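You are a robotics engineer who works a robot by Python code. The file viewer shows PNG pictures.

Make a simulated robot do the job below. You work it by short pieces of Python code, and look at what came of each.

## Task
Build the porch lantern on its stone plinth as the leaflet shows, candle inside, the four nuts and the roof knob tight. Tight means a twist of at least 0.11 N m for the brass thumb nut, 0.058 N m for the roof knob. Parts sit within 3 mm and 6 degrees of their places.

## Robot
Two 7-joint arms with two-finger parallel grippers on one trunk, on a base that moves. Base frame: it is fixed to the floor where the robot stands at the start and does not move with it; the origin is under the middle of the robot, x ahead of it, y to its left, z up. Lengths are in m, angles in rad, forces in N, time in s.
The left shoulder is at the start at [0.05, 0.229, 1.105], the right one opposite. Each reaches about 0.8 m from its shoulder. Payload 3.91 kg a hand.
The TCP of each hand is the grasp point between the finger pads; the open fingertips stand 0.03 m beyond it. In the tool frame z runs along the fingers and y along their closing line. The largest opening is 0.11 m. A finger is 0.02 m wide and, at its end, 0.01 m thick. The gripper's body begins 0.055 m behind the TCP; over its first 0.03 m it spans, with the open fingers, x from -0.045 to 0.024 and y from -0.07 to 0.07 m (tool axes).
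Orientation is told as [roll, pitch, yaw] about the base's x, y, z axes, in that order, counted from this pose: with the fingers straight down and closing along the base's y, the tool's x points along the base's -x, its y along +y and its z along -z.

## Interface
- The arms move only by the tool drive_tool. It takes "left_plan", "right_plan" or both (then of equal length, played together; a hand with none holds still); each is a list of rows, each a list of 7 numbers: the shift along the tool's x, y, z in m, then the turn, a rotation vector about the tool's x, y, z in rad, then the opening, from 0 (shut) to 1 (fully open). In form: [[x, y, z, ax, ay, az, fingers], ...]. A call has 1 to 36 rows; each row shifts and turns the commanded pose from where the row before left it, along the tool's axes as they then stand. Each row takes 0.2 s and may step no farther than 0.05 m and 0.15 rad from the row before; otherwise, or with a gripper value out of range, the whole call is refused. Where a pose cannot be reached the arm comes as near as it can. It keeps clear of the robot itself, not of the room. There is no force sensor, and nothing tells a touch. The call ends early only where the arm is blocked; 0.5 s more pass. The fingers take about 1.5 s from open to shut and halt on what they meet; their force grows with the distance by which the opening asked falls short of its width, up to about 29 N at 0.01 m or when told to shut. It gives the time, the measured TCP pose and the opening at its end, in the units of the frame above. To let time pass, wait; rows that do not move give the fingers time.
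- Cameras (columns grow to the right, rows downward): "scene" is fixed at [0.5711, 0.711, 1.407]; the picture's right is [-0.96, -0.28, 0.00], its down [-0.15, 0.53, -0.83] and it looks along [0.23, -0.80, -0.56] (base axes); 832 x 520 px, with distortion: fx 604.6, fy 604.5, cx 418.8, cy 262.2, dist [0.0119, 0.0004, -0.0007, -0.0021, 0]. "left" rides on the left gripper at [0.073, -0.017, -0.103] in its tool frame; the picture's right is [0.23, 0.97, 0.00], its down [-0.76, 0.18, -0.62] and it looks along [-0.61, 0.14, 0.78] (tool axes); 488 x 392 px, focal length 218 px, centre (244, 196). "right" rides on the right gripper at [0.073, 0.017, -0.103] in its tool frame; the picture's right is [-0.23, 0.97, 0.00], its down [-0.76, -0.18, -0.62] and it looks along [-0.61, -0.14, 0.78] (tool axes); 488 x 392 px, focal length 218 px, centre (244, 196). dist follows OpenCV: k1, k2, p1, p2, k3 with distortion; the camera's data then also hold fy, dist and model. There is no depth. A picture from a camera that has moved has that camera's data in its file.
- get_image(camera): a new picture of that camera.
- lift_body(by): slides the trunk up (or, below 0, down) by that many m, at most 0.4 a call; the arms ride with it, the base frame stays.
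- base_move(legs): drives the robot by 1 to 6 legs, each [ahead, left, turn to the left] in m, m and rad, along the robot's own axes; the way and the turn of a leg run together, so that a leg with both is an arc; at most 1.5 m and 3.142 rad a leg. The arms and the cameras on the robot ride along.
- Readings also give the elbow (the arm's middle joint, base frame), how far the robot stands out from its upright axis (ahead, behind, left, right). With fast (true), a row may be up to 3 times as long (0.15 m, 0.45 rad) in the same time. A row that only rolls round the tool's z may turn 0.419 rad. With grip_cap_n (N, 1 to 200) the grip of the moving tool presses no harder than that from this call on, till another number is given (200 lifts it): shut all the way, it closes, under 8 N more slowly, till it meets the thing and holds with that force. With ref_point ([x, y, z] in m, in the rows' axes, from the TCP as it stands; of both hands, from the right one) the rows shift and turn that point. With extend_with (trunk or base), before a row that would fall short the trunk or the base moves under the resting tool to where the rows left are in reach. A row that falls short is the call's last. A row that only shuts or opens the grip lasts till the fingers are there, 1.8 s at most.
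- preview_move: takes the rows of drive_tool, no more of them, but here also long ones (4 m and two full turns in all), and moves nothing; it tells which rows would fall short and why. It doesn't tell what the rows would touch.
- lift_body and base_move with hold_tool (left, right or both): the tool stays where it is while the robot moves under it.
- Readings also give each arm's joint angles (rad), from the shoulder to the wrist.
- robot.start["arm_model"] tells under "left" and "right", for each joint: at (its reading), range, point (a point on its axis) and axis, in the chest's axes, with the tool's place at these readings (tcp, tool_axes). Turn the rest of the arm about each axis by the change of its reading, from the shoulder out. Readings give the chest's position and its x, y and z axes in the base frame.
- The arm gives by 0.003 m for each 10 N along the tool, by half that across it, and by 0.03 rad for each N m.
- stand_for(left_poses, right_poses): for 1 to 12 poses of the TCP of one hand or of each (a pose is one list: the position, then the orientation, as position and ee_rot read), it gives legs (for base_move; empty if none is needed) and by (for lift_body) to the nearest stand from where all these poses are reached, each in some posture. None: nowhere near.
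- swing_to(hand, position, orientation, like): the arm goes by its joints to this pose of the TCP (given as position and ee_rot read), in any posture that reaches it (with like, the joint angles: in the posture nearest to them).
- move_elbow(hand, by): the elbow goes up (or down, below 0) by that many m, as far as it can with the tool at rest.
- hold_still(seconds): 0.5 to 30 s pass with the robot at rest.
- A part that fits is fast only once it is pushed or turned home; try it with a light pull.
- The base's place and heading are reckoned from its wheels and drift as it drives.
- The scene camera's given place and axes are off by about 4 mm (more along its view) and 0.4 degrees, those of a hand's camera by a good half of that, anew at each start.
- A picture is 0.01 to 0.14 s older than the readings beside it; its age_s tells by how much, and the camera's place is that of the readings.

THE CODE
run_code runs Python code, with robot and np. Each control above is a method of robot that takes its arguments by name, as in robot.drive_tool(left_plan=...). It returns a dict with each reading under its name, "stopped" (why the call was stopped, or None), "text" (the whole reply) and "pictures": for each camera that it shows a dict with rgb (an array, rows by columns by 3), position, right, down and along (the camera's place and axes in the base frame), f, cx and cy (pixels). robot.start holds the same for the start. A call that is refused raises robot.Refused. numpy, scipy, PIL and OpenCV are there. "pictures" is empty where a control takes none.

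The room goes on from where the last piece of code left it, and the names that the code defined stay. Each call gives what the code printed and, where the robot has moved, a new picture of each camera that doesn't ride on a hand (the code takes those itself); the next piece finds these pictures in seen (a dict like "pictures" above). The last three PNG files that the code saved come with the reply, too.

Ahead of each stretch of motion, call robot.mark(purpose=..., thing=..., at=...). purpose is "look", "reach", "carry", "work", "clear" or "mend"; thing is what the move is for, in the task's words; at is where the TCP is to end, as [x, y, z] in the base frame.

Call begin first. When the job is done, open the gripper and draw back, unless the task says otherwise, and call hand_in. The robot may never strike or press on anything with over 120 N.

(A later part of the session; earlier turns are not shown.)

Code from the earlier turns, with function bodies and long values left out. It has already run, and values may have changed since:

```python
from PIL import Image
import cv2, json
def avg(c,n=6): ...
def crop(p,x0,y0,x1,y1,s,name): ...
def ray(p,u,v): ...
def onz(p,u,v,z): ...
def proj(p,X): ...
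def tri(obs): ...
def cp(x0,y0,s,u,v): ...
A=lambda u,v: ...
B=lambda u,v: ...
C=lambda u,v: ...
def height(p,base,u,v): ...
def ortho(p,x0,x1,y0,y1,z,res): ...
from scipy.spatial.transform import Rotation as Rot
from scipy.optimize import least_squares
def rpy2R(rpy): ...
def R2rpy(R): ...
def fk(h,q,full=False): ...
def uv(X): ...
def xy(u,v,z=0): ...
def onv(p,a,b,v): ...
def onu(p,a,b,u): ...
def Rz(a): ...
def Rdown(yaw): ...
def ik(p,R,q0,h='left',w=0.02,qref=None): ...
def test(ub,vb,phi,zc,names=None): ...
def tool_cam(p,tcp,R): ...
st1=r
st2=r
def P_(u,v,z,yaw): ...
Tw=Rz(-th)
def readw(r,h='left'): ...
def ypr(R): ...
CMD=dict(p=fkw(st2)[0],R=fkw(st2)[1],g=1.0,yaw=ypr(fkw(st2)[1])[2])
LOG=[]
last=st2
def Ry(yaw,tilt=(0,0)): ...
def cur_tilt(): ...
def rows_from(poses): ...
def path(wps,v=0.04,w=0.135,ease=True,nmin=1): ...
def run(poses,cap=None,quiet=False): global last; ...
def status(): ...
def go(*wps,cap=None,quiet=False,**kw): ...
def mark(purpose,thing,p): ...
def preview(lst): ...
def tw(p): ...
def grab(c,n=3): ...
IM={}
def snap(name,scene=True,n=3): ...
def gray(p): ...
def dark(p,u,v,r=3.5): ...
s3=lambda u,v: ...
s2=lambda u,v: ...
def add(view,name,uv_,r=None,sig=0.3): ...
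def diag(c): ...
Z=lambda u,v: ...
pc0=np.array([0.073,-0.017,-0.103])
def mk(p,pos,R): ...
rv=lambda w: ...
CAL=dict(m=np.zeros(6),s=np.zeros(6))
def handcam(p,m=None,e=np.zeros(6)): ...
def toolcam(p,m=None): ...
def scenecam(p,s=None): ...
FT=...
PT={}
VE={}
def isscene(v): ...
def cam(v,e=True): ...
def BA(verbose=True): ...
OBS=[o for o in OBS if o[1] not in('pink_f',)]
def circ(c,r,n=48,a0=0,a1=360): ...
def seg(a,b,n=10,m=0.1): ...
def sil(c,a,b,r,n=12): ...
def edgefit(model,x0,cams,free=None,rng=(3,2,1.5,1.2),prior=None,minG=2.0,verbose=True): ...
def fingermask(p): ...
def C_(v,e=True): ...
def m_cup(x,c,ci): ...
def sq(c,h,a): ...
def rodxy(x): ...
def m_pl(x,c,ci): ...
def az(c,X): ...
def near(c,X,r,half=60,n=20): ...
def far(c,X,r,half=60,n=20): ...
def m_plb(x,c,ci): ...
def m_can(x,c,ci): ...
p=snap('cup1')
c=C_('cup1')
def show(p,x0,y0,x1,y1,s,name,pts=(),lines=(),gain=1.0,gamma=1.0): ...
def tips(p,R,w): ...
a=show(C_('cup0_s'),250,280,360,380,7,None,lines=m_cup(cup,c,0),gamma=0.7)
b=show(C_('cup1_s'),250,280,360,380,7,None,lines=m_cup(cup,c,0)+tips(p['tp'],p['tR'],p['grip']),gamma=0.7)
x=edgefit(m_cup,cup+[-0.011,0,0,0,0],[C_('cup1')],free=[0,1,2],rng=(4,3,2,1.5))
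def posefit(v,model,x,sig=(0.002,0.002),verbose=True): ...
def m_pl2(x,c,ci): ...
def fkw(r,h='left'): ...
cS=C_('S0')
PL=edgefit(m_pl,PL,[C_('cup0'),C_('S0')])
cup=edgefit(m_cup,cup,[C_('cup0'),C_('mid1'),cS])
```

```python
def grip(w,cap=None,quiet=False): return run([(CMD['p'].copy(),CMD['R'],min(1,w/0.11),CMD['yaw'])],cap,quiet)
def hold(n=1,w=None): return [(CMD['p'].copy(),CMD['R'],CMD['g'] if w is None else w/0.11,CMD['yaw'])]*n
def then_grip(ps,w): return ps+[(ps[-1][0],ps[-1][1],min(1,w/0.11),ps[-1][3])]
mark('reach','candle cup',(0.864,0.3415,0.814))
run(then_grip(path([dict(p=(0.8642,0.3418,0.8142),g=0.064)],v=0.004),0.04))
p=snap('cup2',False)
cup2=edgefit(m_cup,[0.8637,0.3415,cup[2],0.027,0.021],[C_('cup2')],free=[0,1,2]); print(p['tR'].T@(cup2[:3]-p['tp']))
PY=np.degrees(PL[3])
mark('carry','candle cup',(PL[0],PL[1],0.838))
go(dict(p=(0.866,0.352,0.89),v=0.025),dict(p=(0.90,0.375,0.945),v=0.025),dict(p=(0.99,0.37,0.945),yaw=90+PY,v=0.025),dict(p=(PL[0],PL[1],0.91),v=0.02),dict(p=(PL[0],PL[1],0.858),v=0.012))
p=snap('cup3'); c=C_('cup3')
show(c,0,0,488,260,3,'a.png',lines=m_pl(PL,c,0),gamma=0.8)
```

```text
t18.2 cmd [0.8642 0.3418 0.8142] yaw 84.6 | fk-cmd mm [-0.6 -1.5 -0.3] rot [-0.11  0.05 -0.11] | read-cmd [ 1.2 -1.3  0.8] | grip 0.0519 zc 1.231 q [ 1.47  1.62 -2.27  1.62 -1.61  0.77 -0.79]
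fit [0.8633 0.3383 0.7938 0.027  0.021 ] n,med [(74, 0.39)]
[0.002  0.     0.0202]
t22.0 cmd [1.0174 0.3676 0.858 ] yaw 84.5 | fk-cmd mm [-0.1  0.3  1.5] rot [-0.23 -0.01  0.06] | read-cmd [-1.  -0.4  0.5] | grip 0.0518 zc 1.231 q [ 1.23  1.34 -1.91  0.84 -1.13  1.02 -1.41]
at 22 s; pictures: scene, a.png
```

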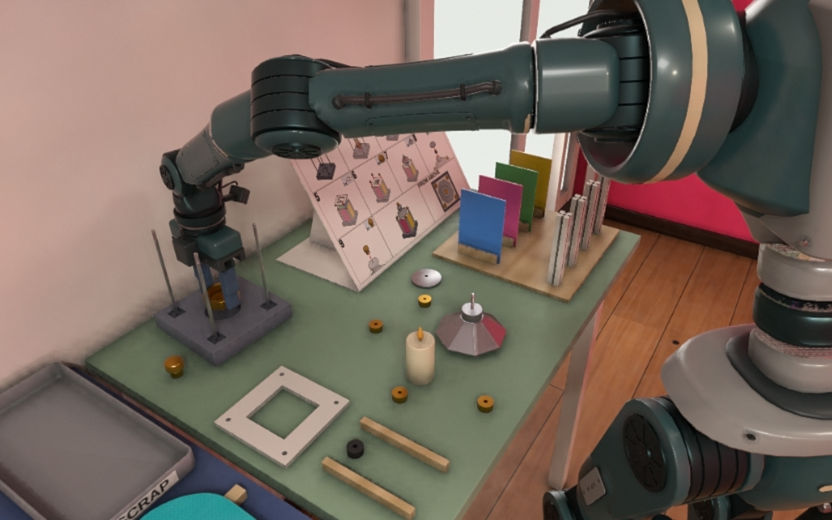

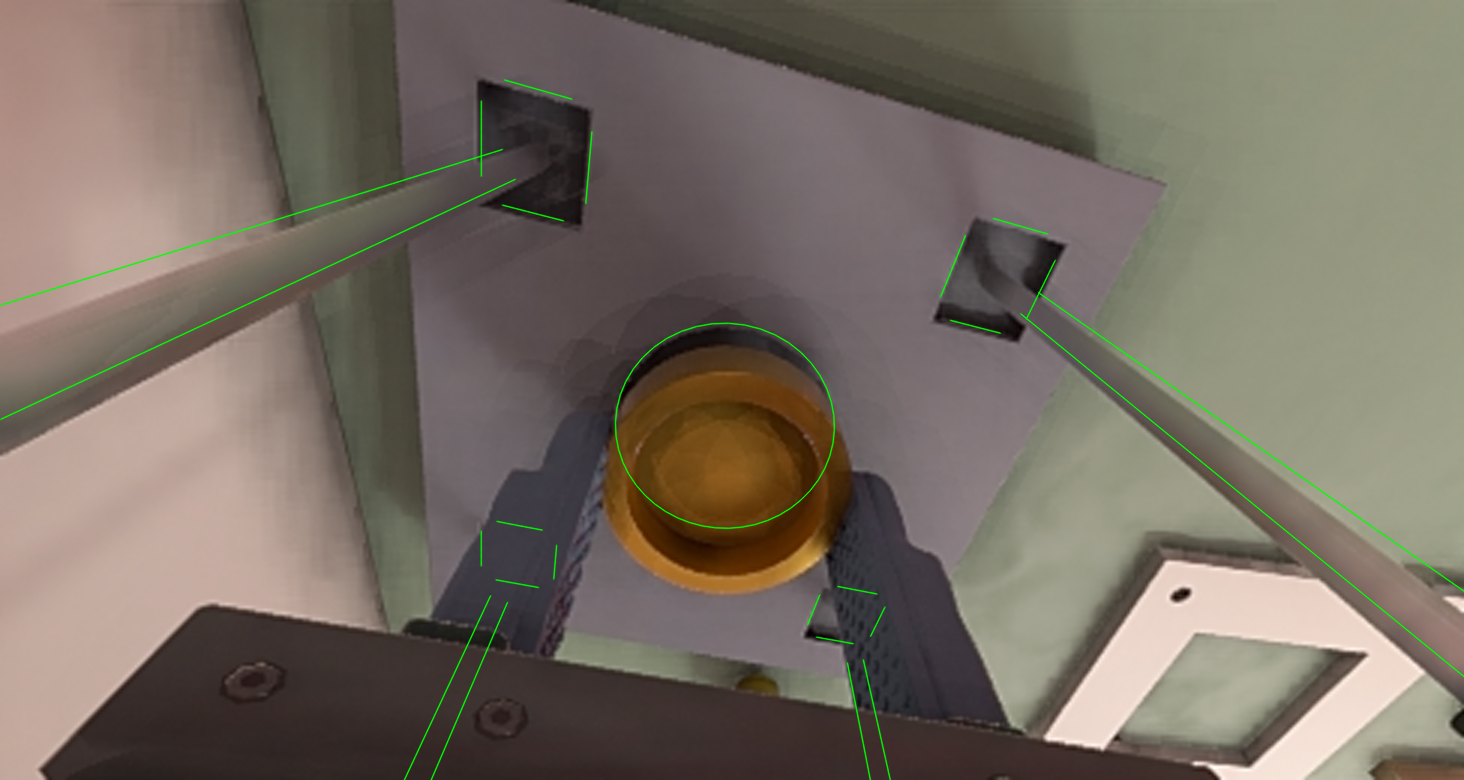

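```python
def find_edges(c,C3,R_=1.2,minG=3.0):
    img=c['rgb'].astype(np.float32)
    q=proj(c,C3); t=np.gradient(q,axis=0); t/=np.linalg.norm(t,axis=1)[:,None]+1e-9; nrm=np.stack([-t[:,1],t[:,0]],1)
    s=np.arange(-R_-1,R_+1.01,0.125); prof=0
    for o in(-0.7,0,0.7):
        Pp=(q+o*t)[:,None,:]+s[None,:,None]*nrm[:,None,:]
        prof=prof+cv2.remap(img,Pp[...,0].astype(np.float32),Pp[...,1].astype(np.float32),cv2.INTER_CUBIC,borderMode=cv2.BORDER_REPLICATE)/3
    G=np.linalg.norm(prof[:,8:]-prof[:,:-8],axis=2); sc=s[4:-4]
    ins=np.abs(sc)<=R_; G=G[:,ins]; sc=sc[ins]; j=G.argmax(1); g=G.max(1)
    ok=(j>0)&(j<len(sc)-1)&(g>minG)&(q[:,0]>2)&(q[:,1]>2)&(q[:,0]<img.shape[1]-3)&(q[:,1]<img.shape[0]-3)&((C3-c['position'])@c['along']>0.02)
    if 'mask' in c: ok&=~c['mask'][np.clip(q[:,1].round().astype(int),0,img.shape[0]-1),np.clip(q[:,0].round().astype(int),0,img.shape[1]-1)]
    wgt=np.clip(G-0.7*g[:,None],0,None)*(np.abs(sc[None]-sc[j][:,None])<1.0); off=(wgt*sc).sum(1)/(wgt.sum(1)+1e-9)
    return ok,q+off[:,None]*nrm,nrm
def align(c,pieces,piv,rng=(4,3,2,1.2,1.0),sig=(0.003,0.003)):
    """6-dof alignment of a rigid outline to one picture; returns shift e and edge data"""
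    e=np.zeros(6); T=lambda k,e:(k-piv)@rv(e[3:]).T+piv+e[:3]
    for R_ in rng:
        D=[(k,)+find_edges(c,T(k,e),R_) for k in pieces]
        X=np.vstack([d[0][d[1]] for d in D]);E=np.vstack([d[2][d[1]] for d in D]);N=np.vstack([d[3][d[1]] for d in D])
        f=lambda e:np.r_[((proj(c,T(X,e))-E)*N).sum(1),0.3*e[:3]/sig[0],0.3*e[3:]/sig[1]]
        s=least_squares(f,e,x_scale=1e-3,loss='cauchy',f_scale=0.35); e=s.x
    r=f(e)[:-6]; g=np.abs(r)<0.7
    return e,X[g],E[g],N[g],float(np.median(np.abs(r)))
def pl_pieces(x,c,recess=True,rods=(0,1,2,3),socks=(0,1,2,3),z0=0.02,z1=0.13):
    out=[circ(x[:3],0.0278)] if recess else []
    for i,r in enumerate(rodxy(x)):
        if i in socks: s=sq(r,0.0105,x[3]); out+=[seg(s[j],s[j+1],6,.2) for j in range(4)]
        if i in rods: out+=sil(c,r+[0,0,z0],r+[0,0,z1],0.00245,20)
    return out
EDG=[]; OBJ={'pl0':PL[:4].copy()}
def addedges(v,obj,pieces,sig=0.8,**kw):
    global EDG
    x=OBJ[obj]; e,X,E,N,med=align(C_(v),pieces,x[:3],**kw)
    EDG=[d for d in EDG if not(d[0]==v and d[1]==obj)]+[(v,obj,(X-x[:3])@Rz(x[3]),E,N,sig)]; print(v,obj,len(X),'med %.2f'%med,np.round(e*1000,1))
def BA(verbose=False):
    from collections import Counter
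    cnt=Counter(o[1] for o in OBS); names=[n for n in cnt if cnt[n]>1]; objs=sorted({d[1] for d in EDG})
    allv={o[0] for o in OBS}|{d[0] for d in EDG}; views=sorted(v for v in allv if not isscene(v))
    X0=[tri([(cam(o[0]),*o[2]) for o in OBS if o[1]==n])[0] for n in names]
    x0=np.r_[CAL['m'],CAL['s'],0.0095,0.03,0,np.ravel([VE.get(v,np.zeros(6)) for v in views]),np.ravel(X0),np.ravel([OBJ[o] for o in objs])]
    byv={v:[o for o in OBS if o[0]==v and o[1] in names] for v in allv}; i1=15+6*len(views); i2=i1+3*len(names)
    def res(x,out=False):
        m,s=x[:6],x[6:12]; xt,zt,dw=x[12:15]; E=x[15:i1].reshape(-1,6); X=x[i1:i2].reshape(-1,3); O=x[i2:].reshape(-1,4)
        r=[m[:3]/0.0025,m[3:]/0.006,s[:3]/0.01,s[3:]/0.012,[(zt-0.03)/0.0007,dw/0.0005],(E/np.array([.0003,.0003,.0003,.0008,.0008,.0008])).ravel()]
        tc=toolcam(IM['mid1'],m); rr=proj(tc,[[a*xt,b*(w+dw)/2,zt] for (a,b,w),q in FT])-np.array([q for _,q in FT]); r.append(rr.ravel()/0.4)
        for v in sorted(allv):
            c=scenecam(IM[v],s) if isscene(v) else handcam(IM[v],m,E[views.index(v)]); os_=byv[v]
            if os_:
                d=np.atleast_2d(proj(c,X[[names.index(o[1]) for o in os_]]))-np.array([o[2] for o in os_]); r.append((d/np.array([[o[3]] for o in os_])).ravel())
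                if out: print(v,'pts rms %.2f'%np.sqrt((d**2).mean()),[(o[1],np.round(k,1).tolist()) for o,k in zip(os_,d) if np.abs(k).max()>0.7])
            for (vv,ob,Xo,Ee,N,sg) in EDG:
                if vv==v:
                    o=O[objs.index(ob)]; d=((proj(c,Xo@Rz(o[3]).T+o[:3])-Ee)*N).sum(1); r.append(d/sg)
                    if out: print(v,ob,'edge rms %.2f'%np.sqrt((d**2).mean()))
        return np.concatenate(r)
    s=least_squares(res,x0,x_scale=1e-3,loss='soft_l1',f_scale=2.0,max_nfev=15); x=s.x
    CAL['m']=x[:6];CAL['s']=x[6:12]; sd=np.sqrt(np.diag(np.linalg.inv(s.jac.T@s.jac)))
    for i,v in enumerate(views): VE[v]=x[15+6*i:21+6*i]
    for n,k in zip(names,x[i1:i2].reshape(-1,3)): PT[n]=k
    for n,k in zip(objs,x[i2:].reshape(-1,4)): OBJ[n]=k; print(n,k[:3],round(np.degrees(k[3]),2))
    print('mount mm/mrad',np.round(x[:6]*1000,1),'sd',np.round(sd[:6]*1000,1)); print('scene',np.round(x[6:12]*1000,1),'tip',x[12:15])
    if verbose:
        res(x,True)
        for v in views: print(v,np.round(VE[v]*1000,1))
OBS=[o for o in OBS if o[1] not in('sFR','sBR','sBL','sFL')]
add('cup3','f1',s3(1180,595),6)
addedges('S0','pl0',pl_pieces(PL,cS)); addedges('cup0','pl0',pl_pieces(PL,C_('cup0')))
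addedges('cup1','pl0',pl_pieces(PL,C_('cup1'),rods=(0,),socks=(0,),z1=0.06))
c=C_('cup3'); addedges('cup3','pl0',pl_pieces(PL,c,False,(0,1),(0,1),z1=0.105)+[near(c,PL[:3],0.0278,45)],rng=(12,8,4,2,1.2,1))
BA(True)
PL[:4]=OBJ['pl0']; c=C_('cup3'); p=IM['cup3']
def m_cup2(x,c,ci): return [circ(x[:3],0.027),circ(x[:3],0.021),near(c,x[:3]-[0,0,0.0145],0.027,40)]
x=edgefit(m_cup2,p['tp']+p['tR']@[0.002,0,0.0205],[c]); print('cup in tool',p['tR'].T@(x-p['tp']),'recess-cup',PL[:3]-x)
show(c,130,10,380,210,6,'a.png',lines=pl_pieces(PL,c)+m_cup2(x,c,0),gamma=0.8)
show(C_('cup3_s'),180,260,260,340,12,'b.png',lines=[circ(PL[:3],.0278)]+m_cup2(x,cS,0),gamma=0.7)
```

```text
S0 pl0 286 med 0.12 [ 0.2 -0.2 -0.2 -1.4 -0.4  0.1]
cup0 pl0 200 med 0.13 [-0.1 -0.3  0.3 -4.1 -0.   0.1]
cup1 pl0 56 med 0.16 [-0.8 -1.   0.6 -1.   4.3 -1.9]
cup3 pl0 144 med 0.16 [ 0.2  0.7  1.6 -6.1 -1.6 -0.2]
pl0 [1.0174 0.3679 0.8067] -5.36
mount mm/mrad [-1.   1.9  1.3  4.7  0.4 -1.9] sd [0.5 0.2 0.9 0.9 1.3 1.1]
scene [ 4.6 -1.1 -7.   2.3  6.1  6.9] tip [0.0096 0.0299 0.0009]
S0 pts rms 0.14 []
S0 pl0 edge rms 0.20
cup0 pts rms 0.07 []
cup0 pl0 edge rms 0.21
cup1 pts rms 0.13 []
cup1 pl0 edge rms 0.31
cup3 pts rms 0.05 []
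cup3 pl0 edge rms 0.28
mid1 pts rms 0.12 []
rack0 pts rms 0.21 [('board1', [-0.0, -0.8])]
cup0 [ 0.1 -0.2  0.2 -0.  -0.  -0.5]
cup1 [ 0.2  1.2  0.3 -0.4 -0.4  0.9]
cup3 [-0.3 -0.4 -0.6  1.   0.2 -0.1]
mid1 [-0.  -0.2 -0.  -0.5  0.1  0. ]
rack0 [ 0.   0.1  0.   0.4 -0.   0.1]
fit [1.0168 0.3652 0.8391] n,med [(93, 0.25)]
cup in tool [0.0027 0.0002 0.0204] recess-cup [ 0.0005  0.0027 -0.0324]
at 22 s; pictures: a.png, b.png
```

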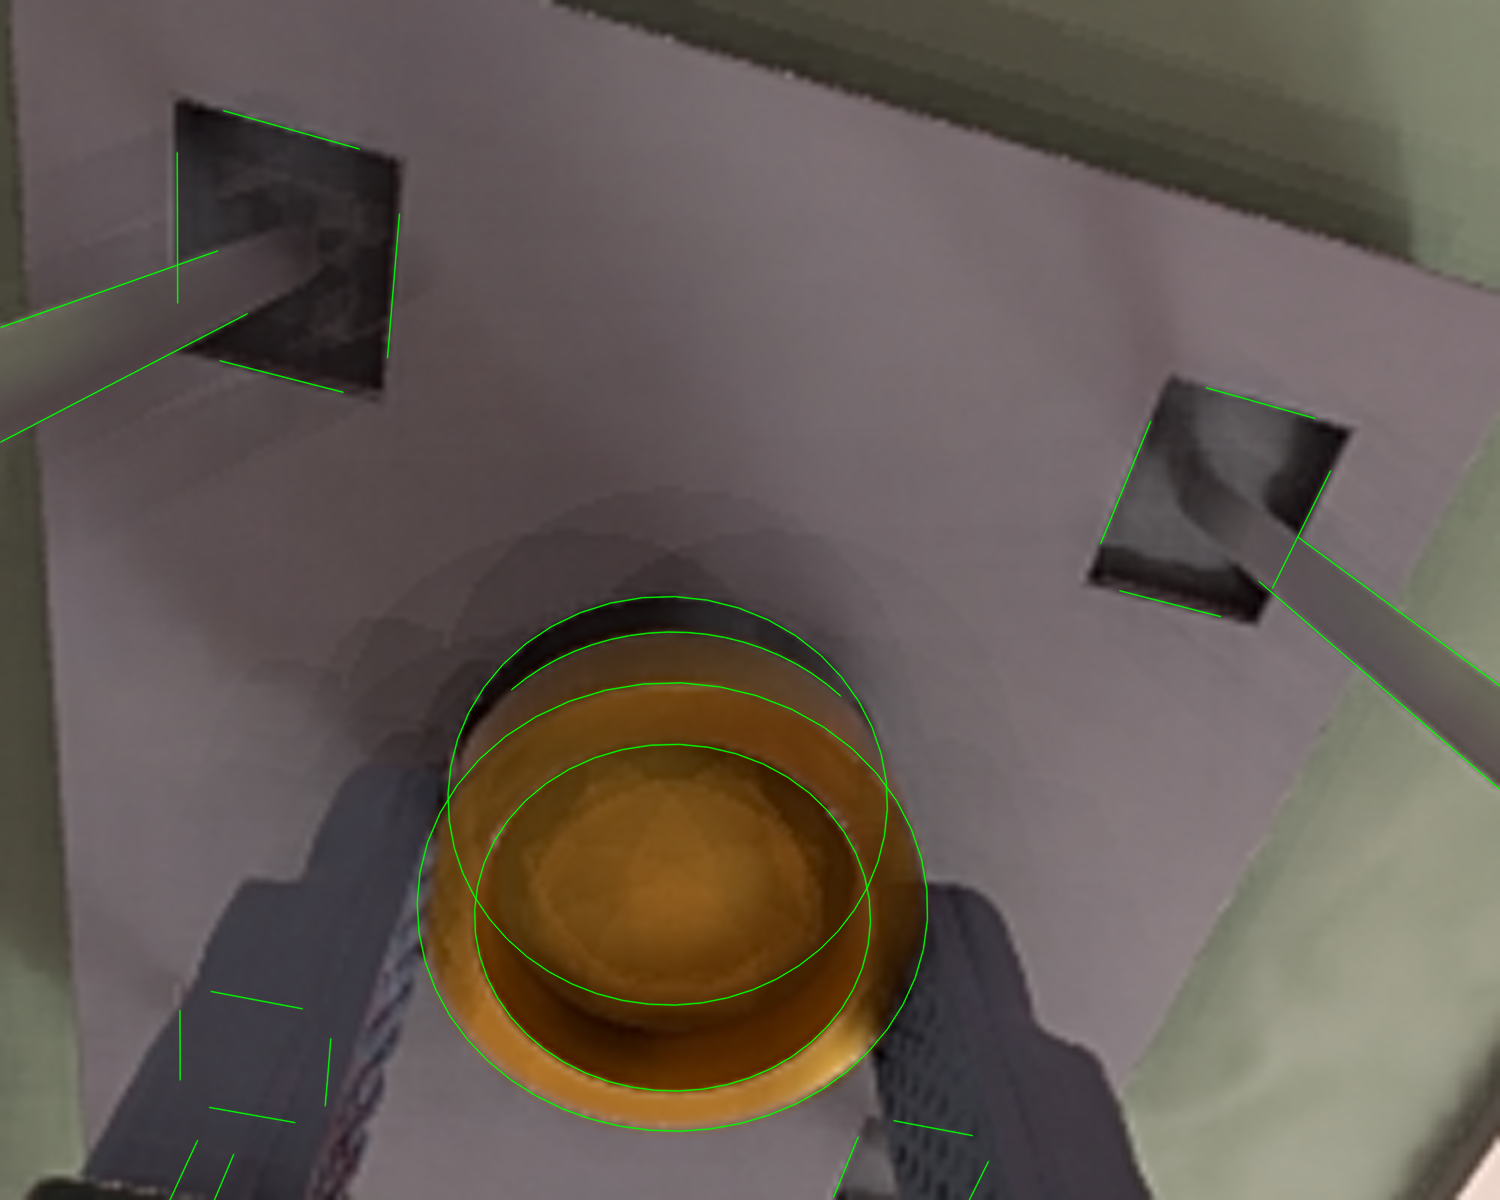

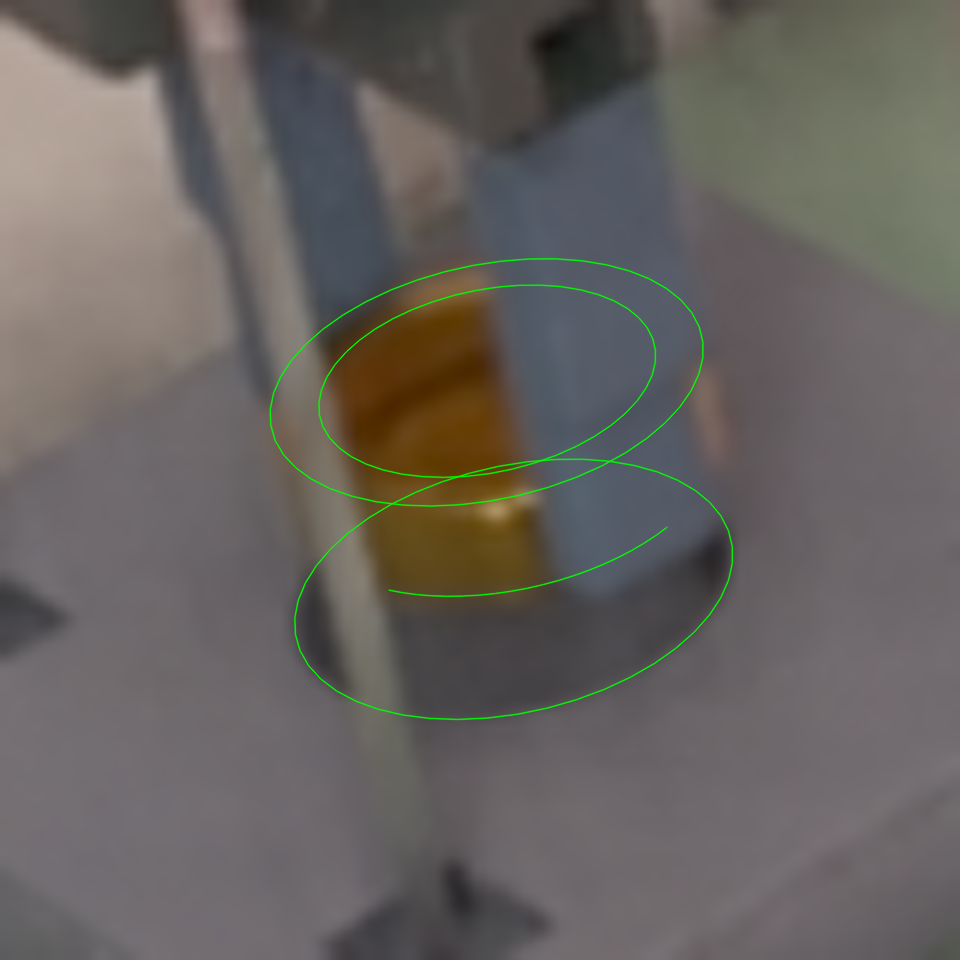

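```python
cs=C_('cup3_s')
def m_cup5(x,c,ci):
    R=rv([x[3],x[4],0]); o=np.zeros(3); a=az(c,x[:3])
    if ci==0: L=[circ(o,0.027,48,a-50,a+50),circ(o,0.027,48,a+130,a+230),circ(o,0.021),circ(o-[0,0,x[5]],0.027,20,a-45,a+45)]
    else: L=[circ(o,0.027,10,a-35,a),circ(o-[0,0,x[5]],0.027,10,a-35,a+5),circ(o,0.021,8,a+180,a+215),circ(o,0.021,8,a-35,a)]
    return [k@R.T+x[:3] for k in L]
x5=edgefit(m_cup5,np.r_[x,0,0,0.0145],[c,cs],free=[0,1,2,3,4],rng=(2.5,2,1.5,1))
x5b=edgefit(m_cup5,np.r_[x,0,0,0.0145],[c],free=[0,1,2,3,4],rng=(2.5,2,1.5,1))
x5c=edgefit(m_cup5,np.r_[x,0,0,0.0145],[c,cs],free=[0,1,2,5],rng=(2.5,2,1.5,1))
show(c,190,95,300,205,10,'a.png',lines=m_cup5(x5,c,0),gamma=0.8)
show(cs,195,270,250,325,16,'b.png',lines=m_cup5(x5,cs,1),gamma=0.7)
```

```text
fit [ 1.0169  0.3654  0.8385 -0.009   0.001   0.0145] n,med [(152, 0.17), (29, 0.26)]
fit [ 1.0168  0.3654  0.8386 -0.0112 -0.0023  0.0145] n,med [(151, 0.16)]
fit [1.0169 0.3655 0.8382 0.     0.     0.0146] n,med [(150, 0.17), (29, 0.27)]
at 22 s; pictures: a.png, b.png
```

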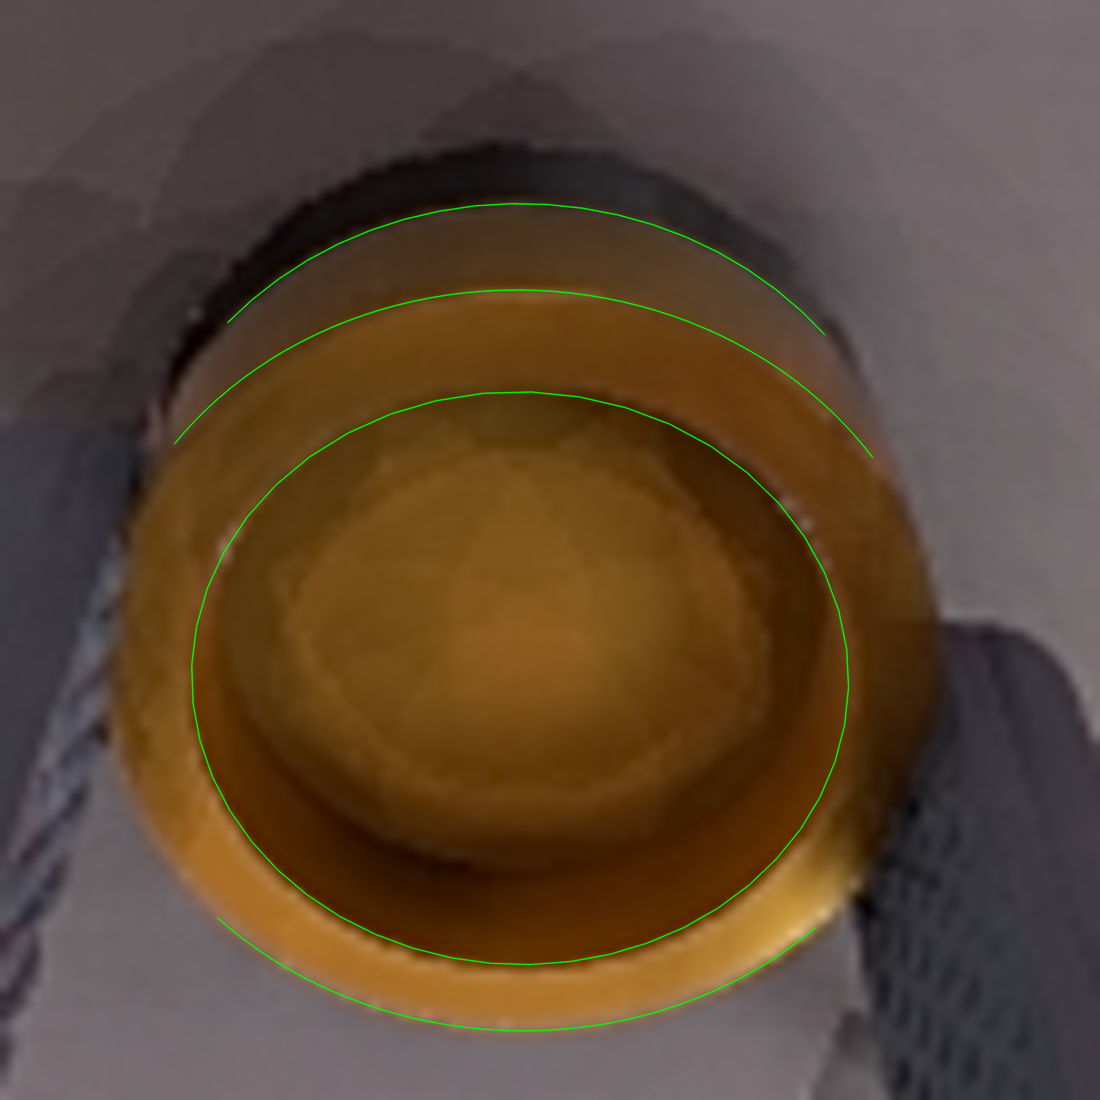

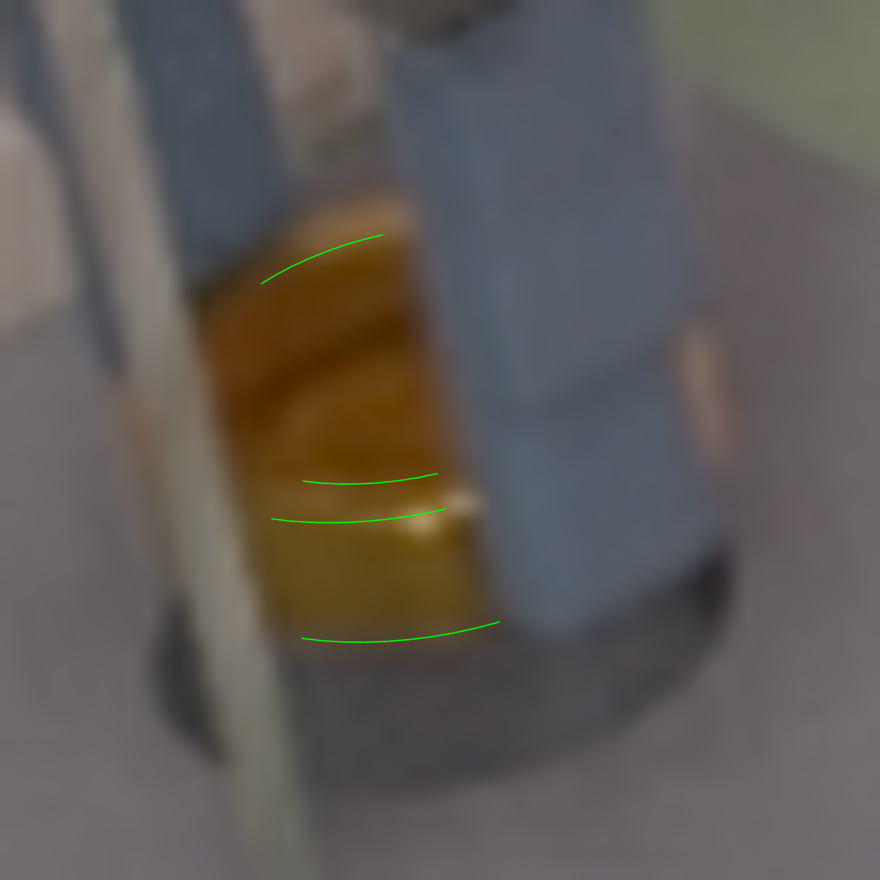

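```python
def m_cupc(x,c,ci):
    a=az(c,x[:3]); o=np.array(x[:3])
    return [circ(o,0.027,48,a-50,a+50),circ(o,0.027,48,a+130,a+230),circ(o,0.021),circ(o-[0,0,0.0146],0.027,20,a-45,a+45)]
cup_t=p['tR'].T@(x5c[:3]-p['tp']-VE['cup3'][:3]); print(cup_t)
def locate(v,pieces_fn,x,**kw):
    """plinth pose as seen from this picture with FK camera; returns shift"""
    c=C_(v,False); e,X,E,N,med=align(c,pieces_fn(x,c),x[:3],**kw); print(' seen shift mm',np.round(e*1000,1),'n',len(X),'med %.2f'%med); return e
go(dict(dp=(0.0005,0.0024,-0.008),v=0.005),dict(dp=(0,0,-0.007),v=0.0025))
p=snap('cup4'); c=C_('cup4')
e=locate('cup4',lambda x,c:pl_pieces(x,c,False,(0,1),(0,1),z1=0.09),PL,rng=(8,4,2,1.2,1),sig=(0.003,0.001))
x=edgefit(m_cupc,p['tp']+p['tR']@cup_t,[c]); print('recess-cup',PL[:3]+e[:3]-x)
show(c,130,10,380,210,6,'a.png',lines=pl_pieces(PL+np.r_[e[:3],0,0,0,0],c),gamma=0.8)
```

```text
[0.0019 0.     0.0207]
t23.6 cmd [1.0179 0.37   0.843 ] yaw 84.5 | fk-cmd mm [ 0.  -0.6  0.9] rot [-0.18 -0.04  0.02] | read-cmd [ 0.4 -1.1  0. ] | grip 0.0518 zc 1.231 q [ 1.17  1.3  -1.91  0.78 -1.08  1.   -1.45]
 seen shift mm [ 0.6 -0.1  1.  -1.3 -1.2 -1.6] n 124 med 0.18
fit [1.0177 0.3674 0.8231] n,med [(149, 0.18)]
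recess-cup [ 0.0003  0.0003 -0.0154]
at 24 s; pictures: scene, a.png
```

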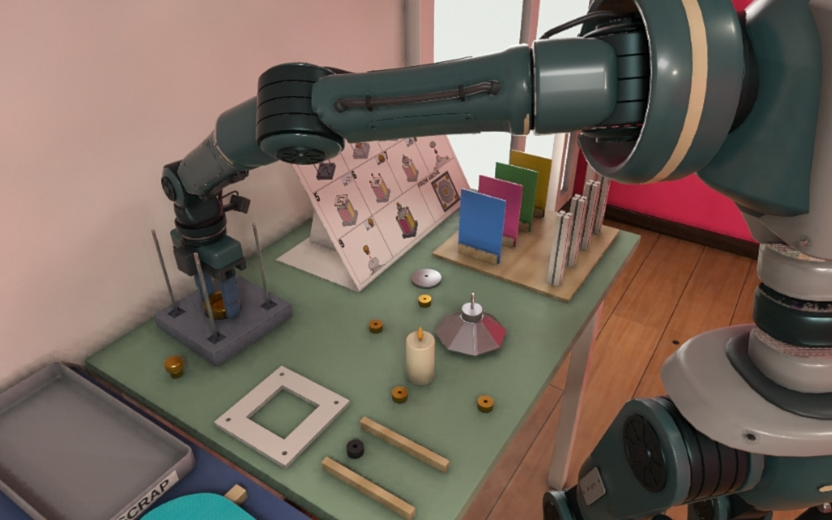

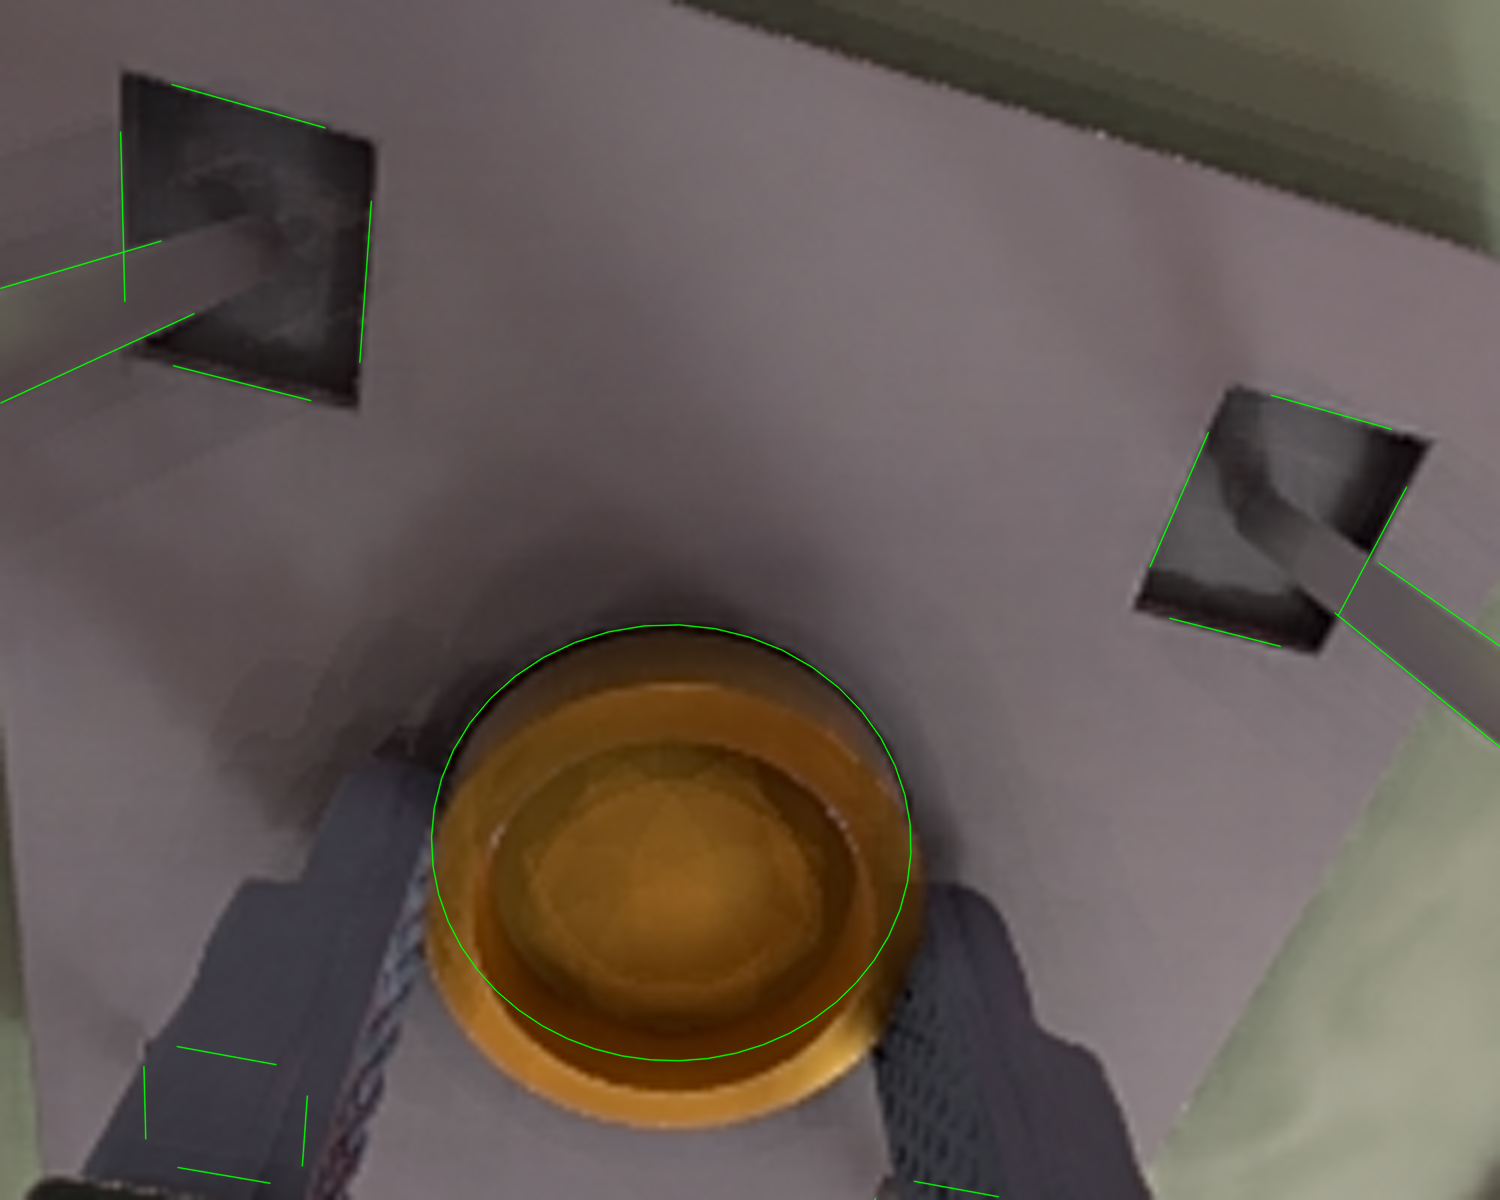

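```python
go(dict(dp=(0.0002,0.0002,-0.0058),v=0.0015))
p=snap('cup5'); c=C_('cup5')
e=locate('cup5',lambda x,c:pl_pieces(x,c,False,(0,1),(0,1),z1=0.085),PL,rng=(8,4,2,1.2,1),sig=(0.003,0.001))
x=edgefit(lambda x,c,ci:m_cupc(x,c,ci)[:3],p['tp']+p['tR']@cup_t,[c]); print('recess-cup',PL[:3]+e[:3]-x,'in tool',p['tR'].T@(x-p['tp']))
show(c,130,10,380,210,6,'a.png',gamma=0.8)
```

```text
t24.8 cmd [1.0181 0.3702 0.8372] yaw 84.5 | fk-cmd mm [-0.1  1.3  2.3] rot [-0.07  0.03  0.12] | read-cmd [-0.1  1.1  1.4] | grip 0.0518 zc 1.231 q [ 1.14  1.29 -1.91  0.76 -1.06  0.99 -1.47]
 seen shift mm [ 0.4  0.6  0.9  0.2 -1.2 -1.3] n 121 med 0.20
fit [1.0177 0.3696 0.8186] n,med [(140, 0.2)]
recess-cup [ 0.0001 -0.0012 -0.011 ] in tool [0.0018 0.0002 0.0209]
at 25 s; pictures: scene, a.png
```

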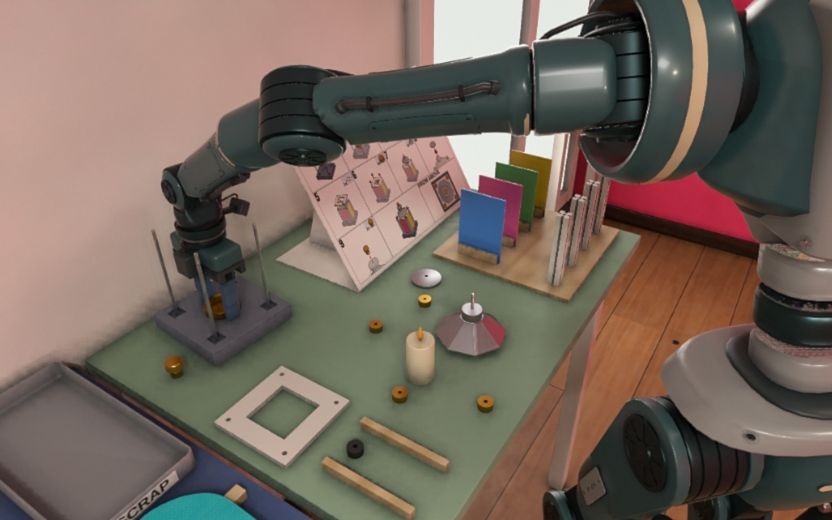

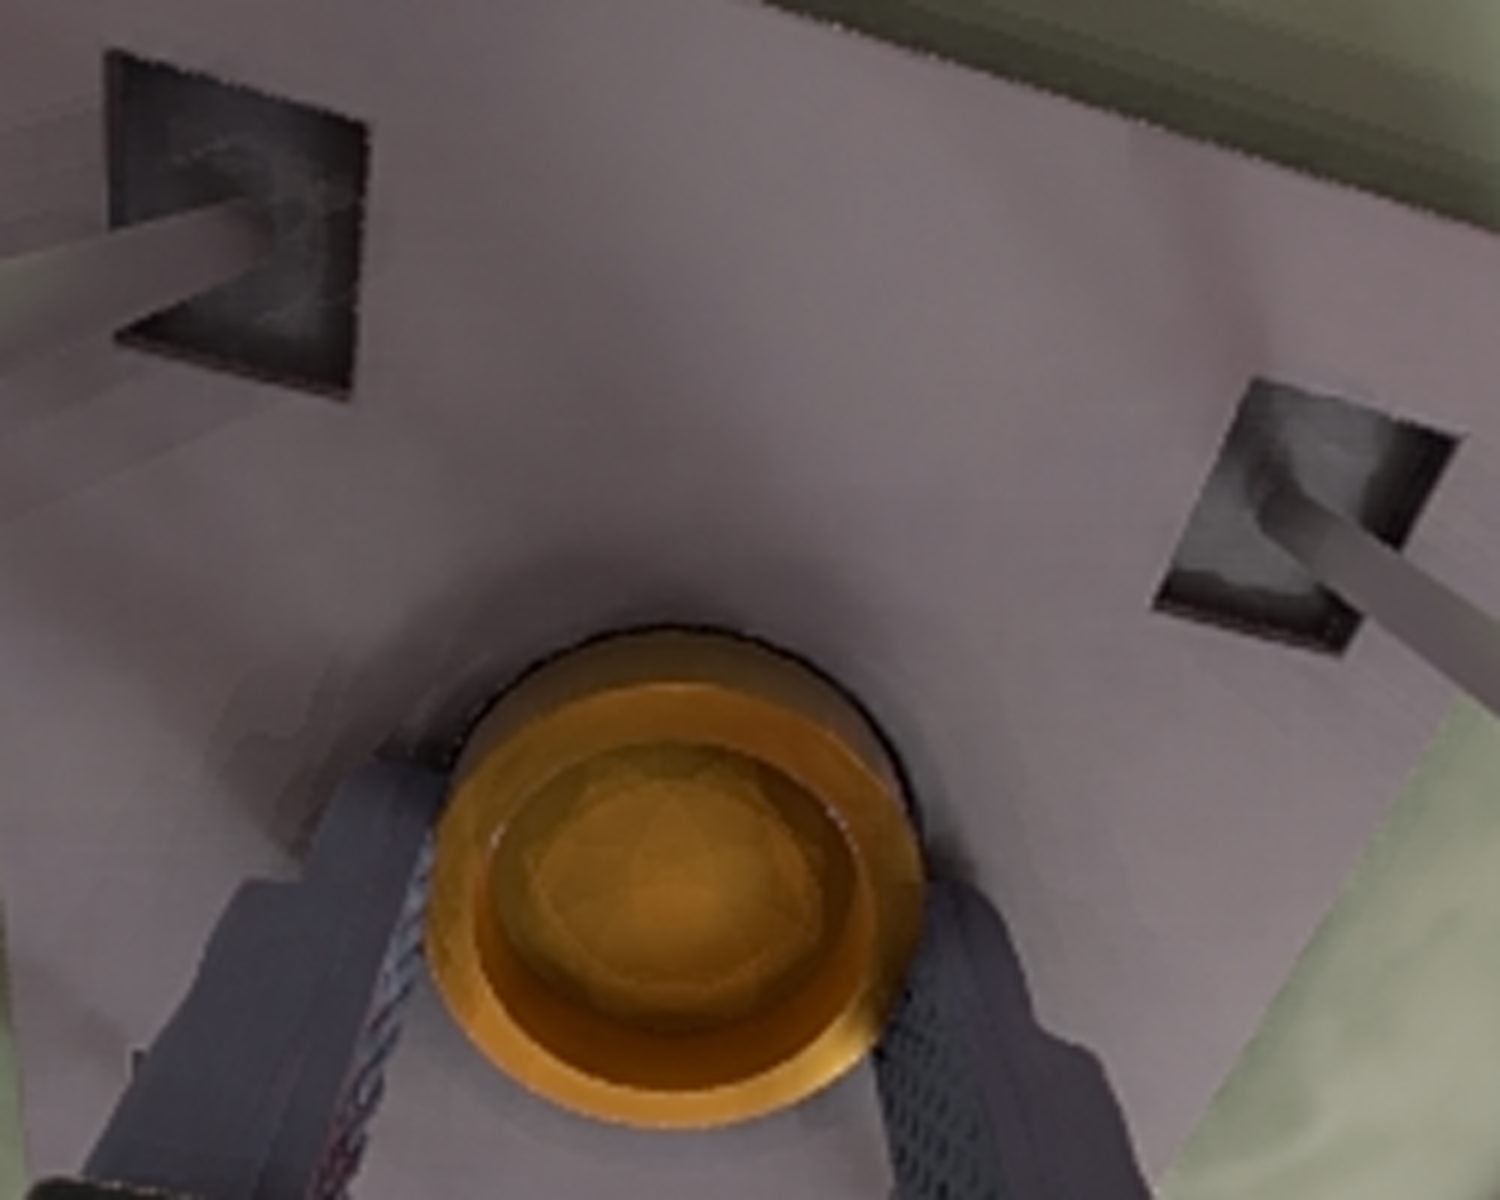

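```python
mark('work','stone plinth',CMD['p']+[-0.044,0,0])
go(dict(dp=(-0.007,0,0.0003),v=0.002))
p=snap('drag1')
def m_pl4(x,c,ci): return pl_pieces(x,c,False,(0,1,2,3),(0,2,3),z1=0.1)
x=edgefit(m_pl4,PL[:4]+[-0.002,0,0,0],[C_('drag1_s')],free=[0,1,3]); print(x-PL[:4])
c=C_('drag1'); x=edgefit(lambda x,c,ci:m_cupc(x,c,ci)[:3],p['tp']+p['tR']@cup_t,[c]); print('in tool',p['tR'].T@(x-p['tp']))
```

```text
t26.0 cmd [1.0111 0.3702 0.8375] yaw 84.5 | fk-cmd mm [5.4 0.5 2.7] rot [-0.16 -1.03 -0.05] | read-cmd [ 5.5 -1.1  2.5] | grip 0.0518 zc 1.231 q [ 1.16  1.32 -1.91  0.82 -1.09  0.96 -1.43]
fit [ 1.0174  0.3678  0.8067 -0.0929] n,med [(198, 0.17)]
[ 0.0001 -0.      0.      0.0007]
fit [1.0167 0.3688 0.8193] n,med [(138, 0.27)]
in tool [ 0.0018 -0.      0.0209]
at 26 s; pictures: scene
```

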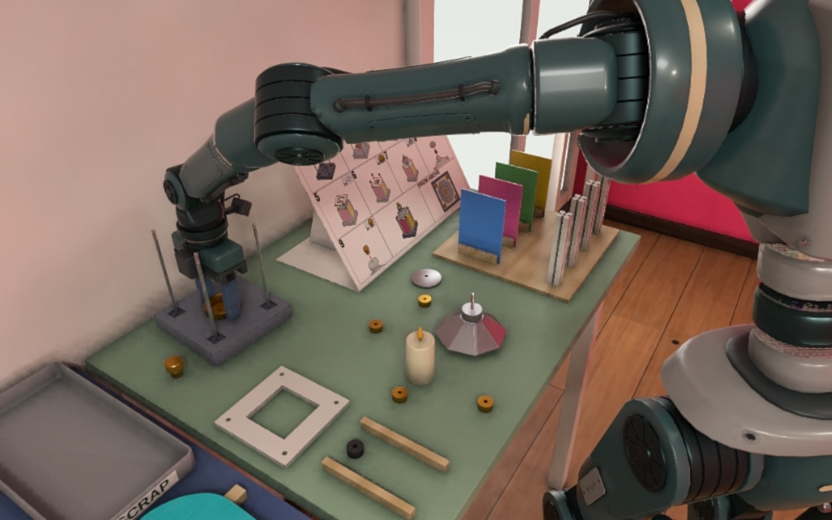

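```python
for l in LOG[-3:]: print(l['r']['chest position'],l['r']['chest axes'][2],l['r']['left_joint angles'])
go(dict(dp=(-0.004,0,0.0015),v=0.0015))
p=snap('drag2')
x=edgefit(m_pl4,PL[:4]+[-0.001,0,0,0],[C_('drag2_s')],free=[0,1,3]); print(x-PL[:4])
c=C_('drag2'); x=edgefit(lambda x,c,ci:m_cupc(x,c,ci)[:3],p['tp']+p['tR']@cup_t,[c]); print('in tool',p['tR'].T@(x-p['tp']))
print(last['chest position'],last['chest axes'][2],last['left_joint angles'])
show(c,0,0,488,260,3,'a.png',gamma=0.8)
```

```text
[0.3135, 0.0877, 1.235] [0.0001, 0.0, 1.0] [1.166, 1.3, -1.909, 0.785, -1.079, 0.995, -1.45]
[0.3131, 0.0878, 1.235] [-0.0002, 0.0, 1.0] [1.145, 1.286, -1.906, 0.759, -1.059, 0.991, -1.466]
[0.314, 0.0875, 1.235] [0.0006, -0.0002, 1.0] [1.159, 1.316, -1.909, 0.819, -1.093, 0.96, -1.433]
t27.0 cmd [1.0071 0.3702 0.839 ] yaw 84.5 | fk-cmd mm [ 5.6 -0.7  0.1] rot [-0.38 -1.09  0.11] | read-cmd [ 4.9 -1.7 -0.1] | grip 0.0518 zc 1.231 q [ 1.17  1.34 -1.91  0.86 -1.11  0.95 -1.41]
fit [ 1.0131  0.3675  0.8067 -0.0928] n,med [(195, 0.15)]
[-0.0042 -0.0004  0.      0.0008]
fit [1.0129 0.3677 0.818 ] n,med [(139, 0.3)]
in tool [0.0017 0.0001 0.0212]
[0.3147, 0.0871, 1.2336] [0.001, -0.0003, 1.0] [1.168, 1.337, -1.911, 0.862, -1.112, 0.949, -1.407]
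at 27 s; pictures: scene, a.png
```

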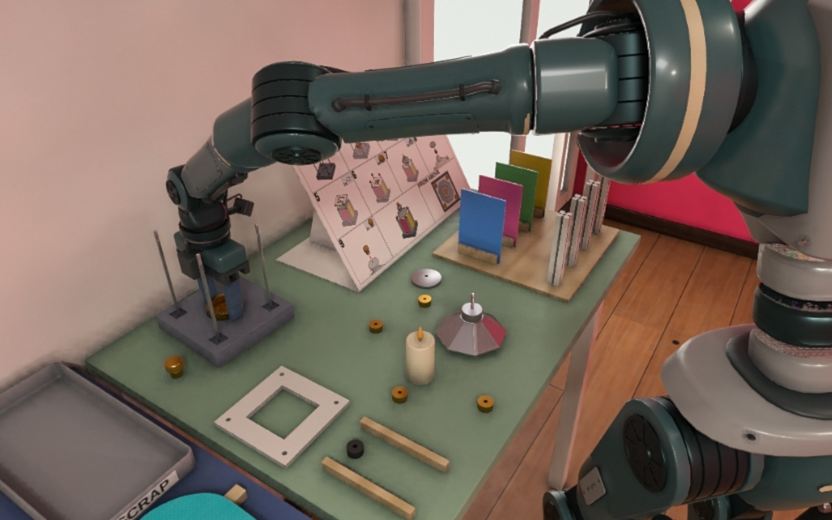

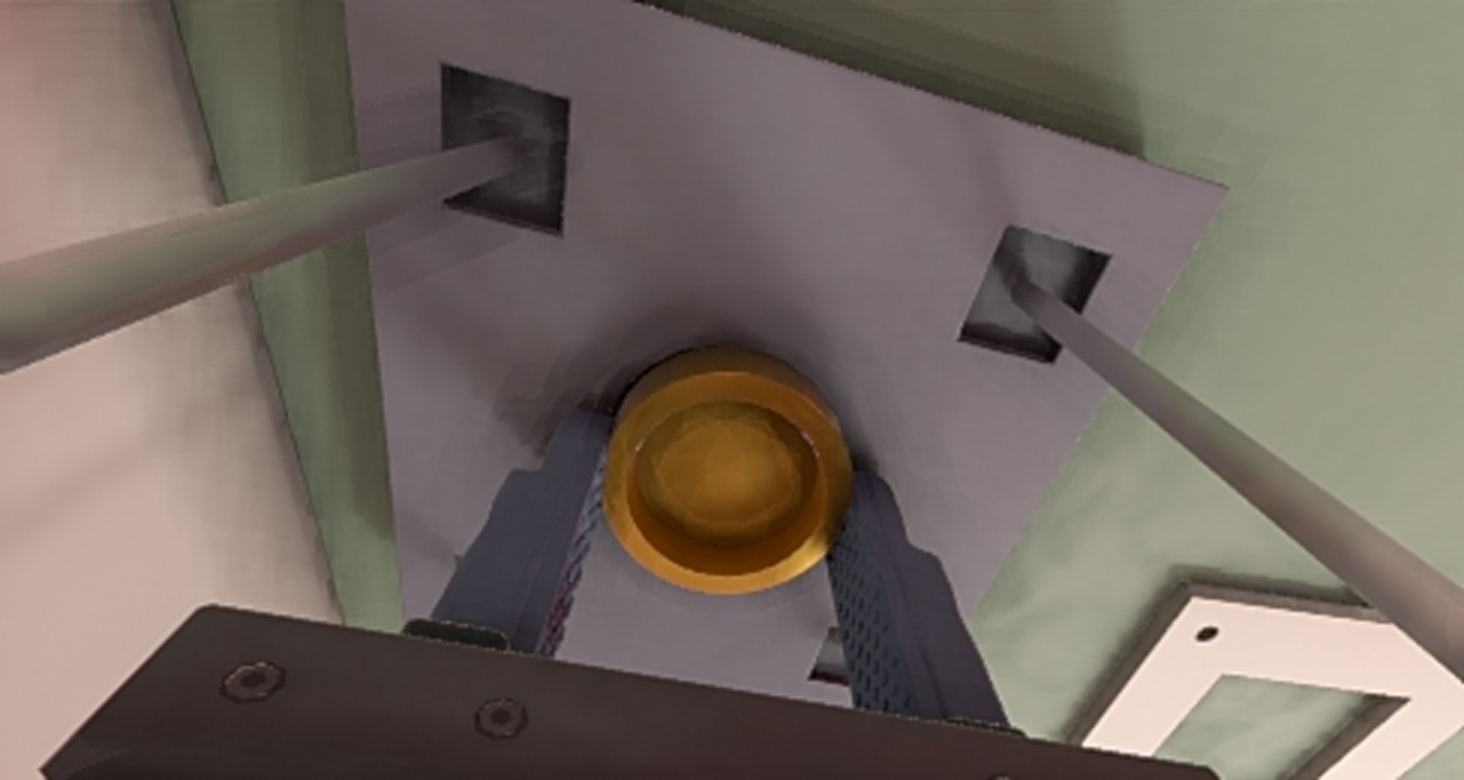

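```python
go(dict(dp=(-0.040,0,0),v=0.005),dict(dp=(0.0055,-0.0003,-0.0005),v=0.003))
p=snap('drag3')
x=edgefit(m_pl4,PL[:4]+[-0.044,0,0,0],[C_('drag3_s')],free=[0,1,3],rng=(4,3,2,1.2)); print(x-PL[:4],np.degrees(x[3]))
PL1=x.copy()
c=C_('drag3'); x=edgefit(lambda x,c,ci:m_cupc(x,c,ci)[:3],p['tp']+p['tR']@cup_t,[c]); print('in tool',p['tR'].T@(x-p['tp']))
e=locate('drag3',lambda x,c:pl_pieces(x,c,False,(0,1),(0,1),z1=0.085),PL1,rng=(8,4,2,1.2,1),sig=(0.003,0.001)); print(PL1[:3]+e[:3]-x)
show(c,0,0,488,260,3,'a.png',gamma=0.8)
```

```text
t29.3 cmd [0.9726 0.3699 0.8385] yaw 84.5 | fk-cmd mm [ 0.4 -0.9  0.1] rot [-0.43 -0.31  0.15] | read-cmd [ 0.4 -1.6  0.6] | grip 0.0518 zc 1.231 q [ 1.19  1.46 -1.92  1.11 -1.24  0.9  -1.26]
fit [ 0.9742  0.3675  0.8067 -0.1208] n,med [(187, 0.13)]
[-0.0432 -0.0003  0.     -0.0273] -6.923867733594199
fit [0.9729 0.3672 0.8173] n,med [(141, 0.19)]
in tool [0.0016 0.0002 0.0213]
 seen shift mm [ 0.1  0.2 -0.2 -1.3 -1.6 -1.6] n 121 med 0.19
[ 0.0014  0.0006 -0.0109]
at 29 s; pictures: scene, a.png
```

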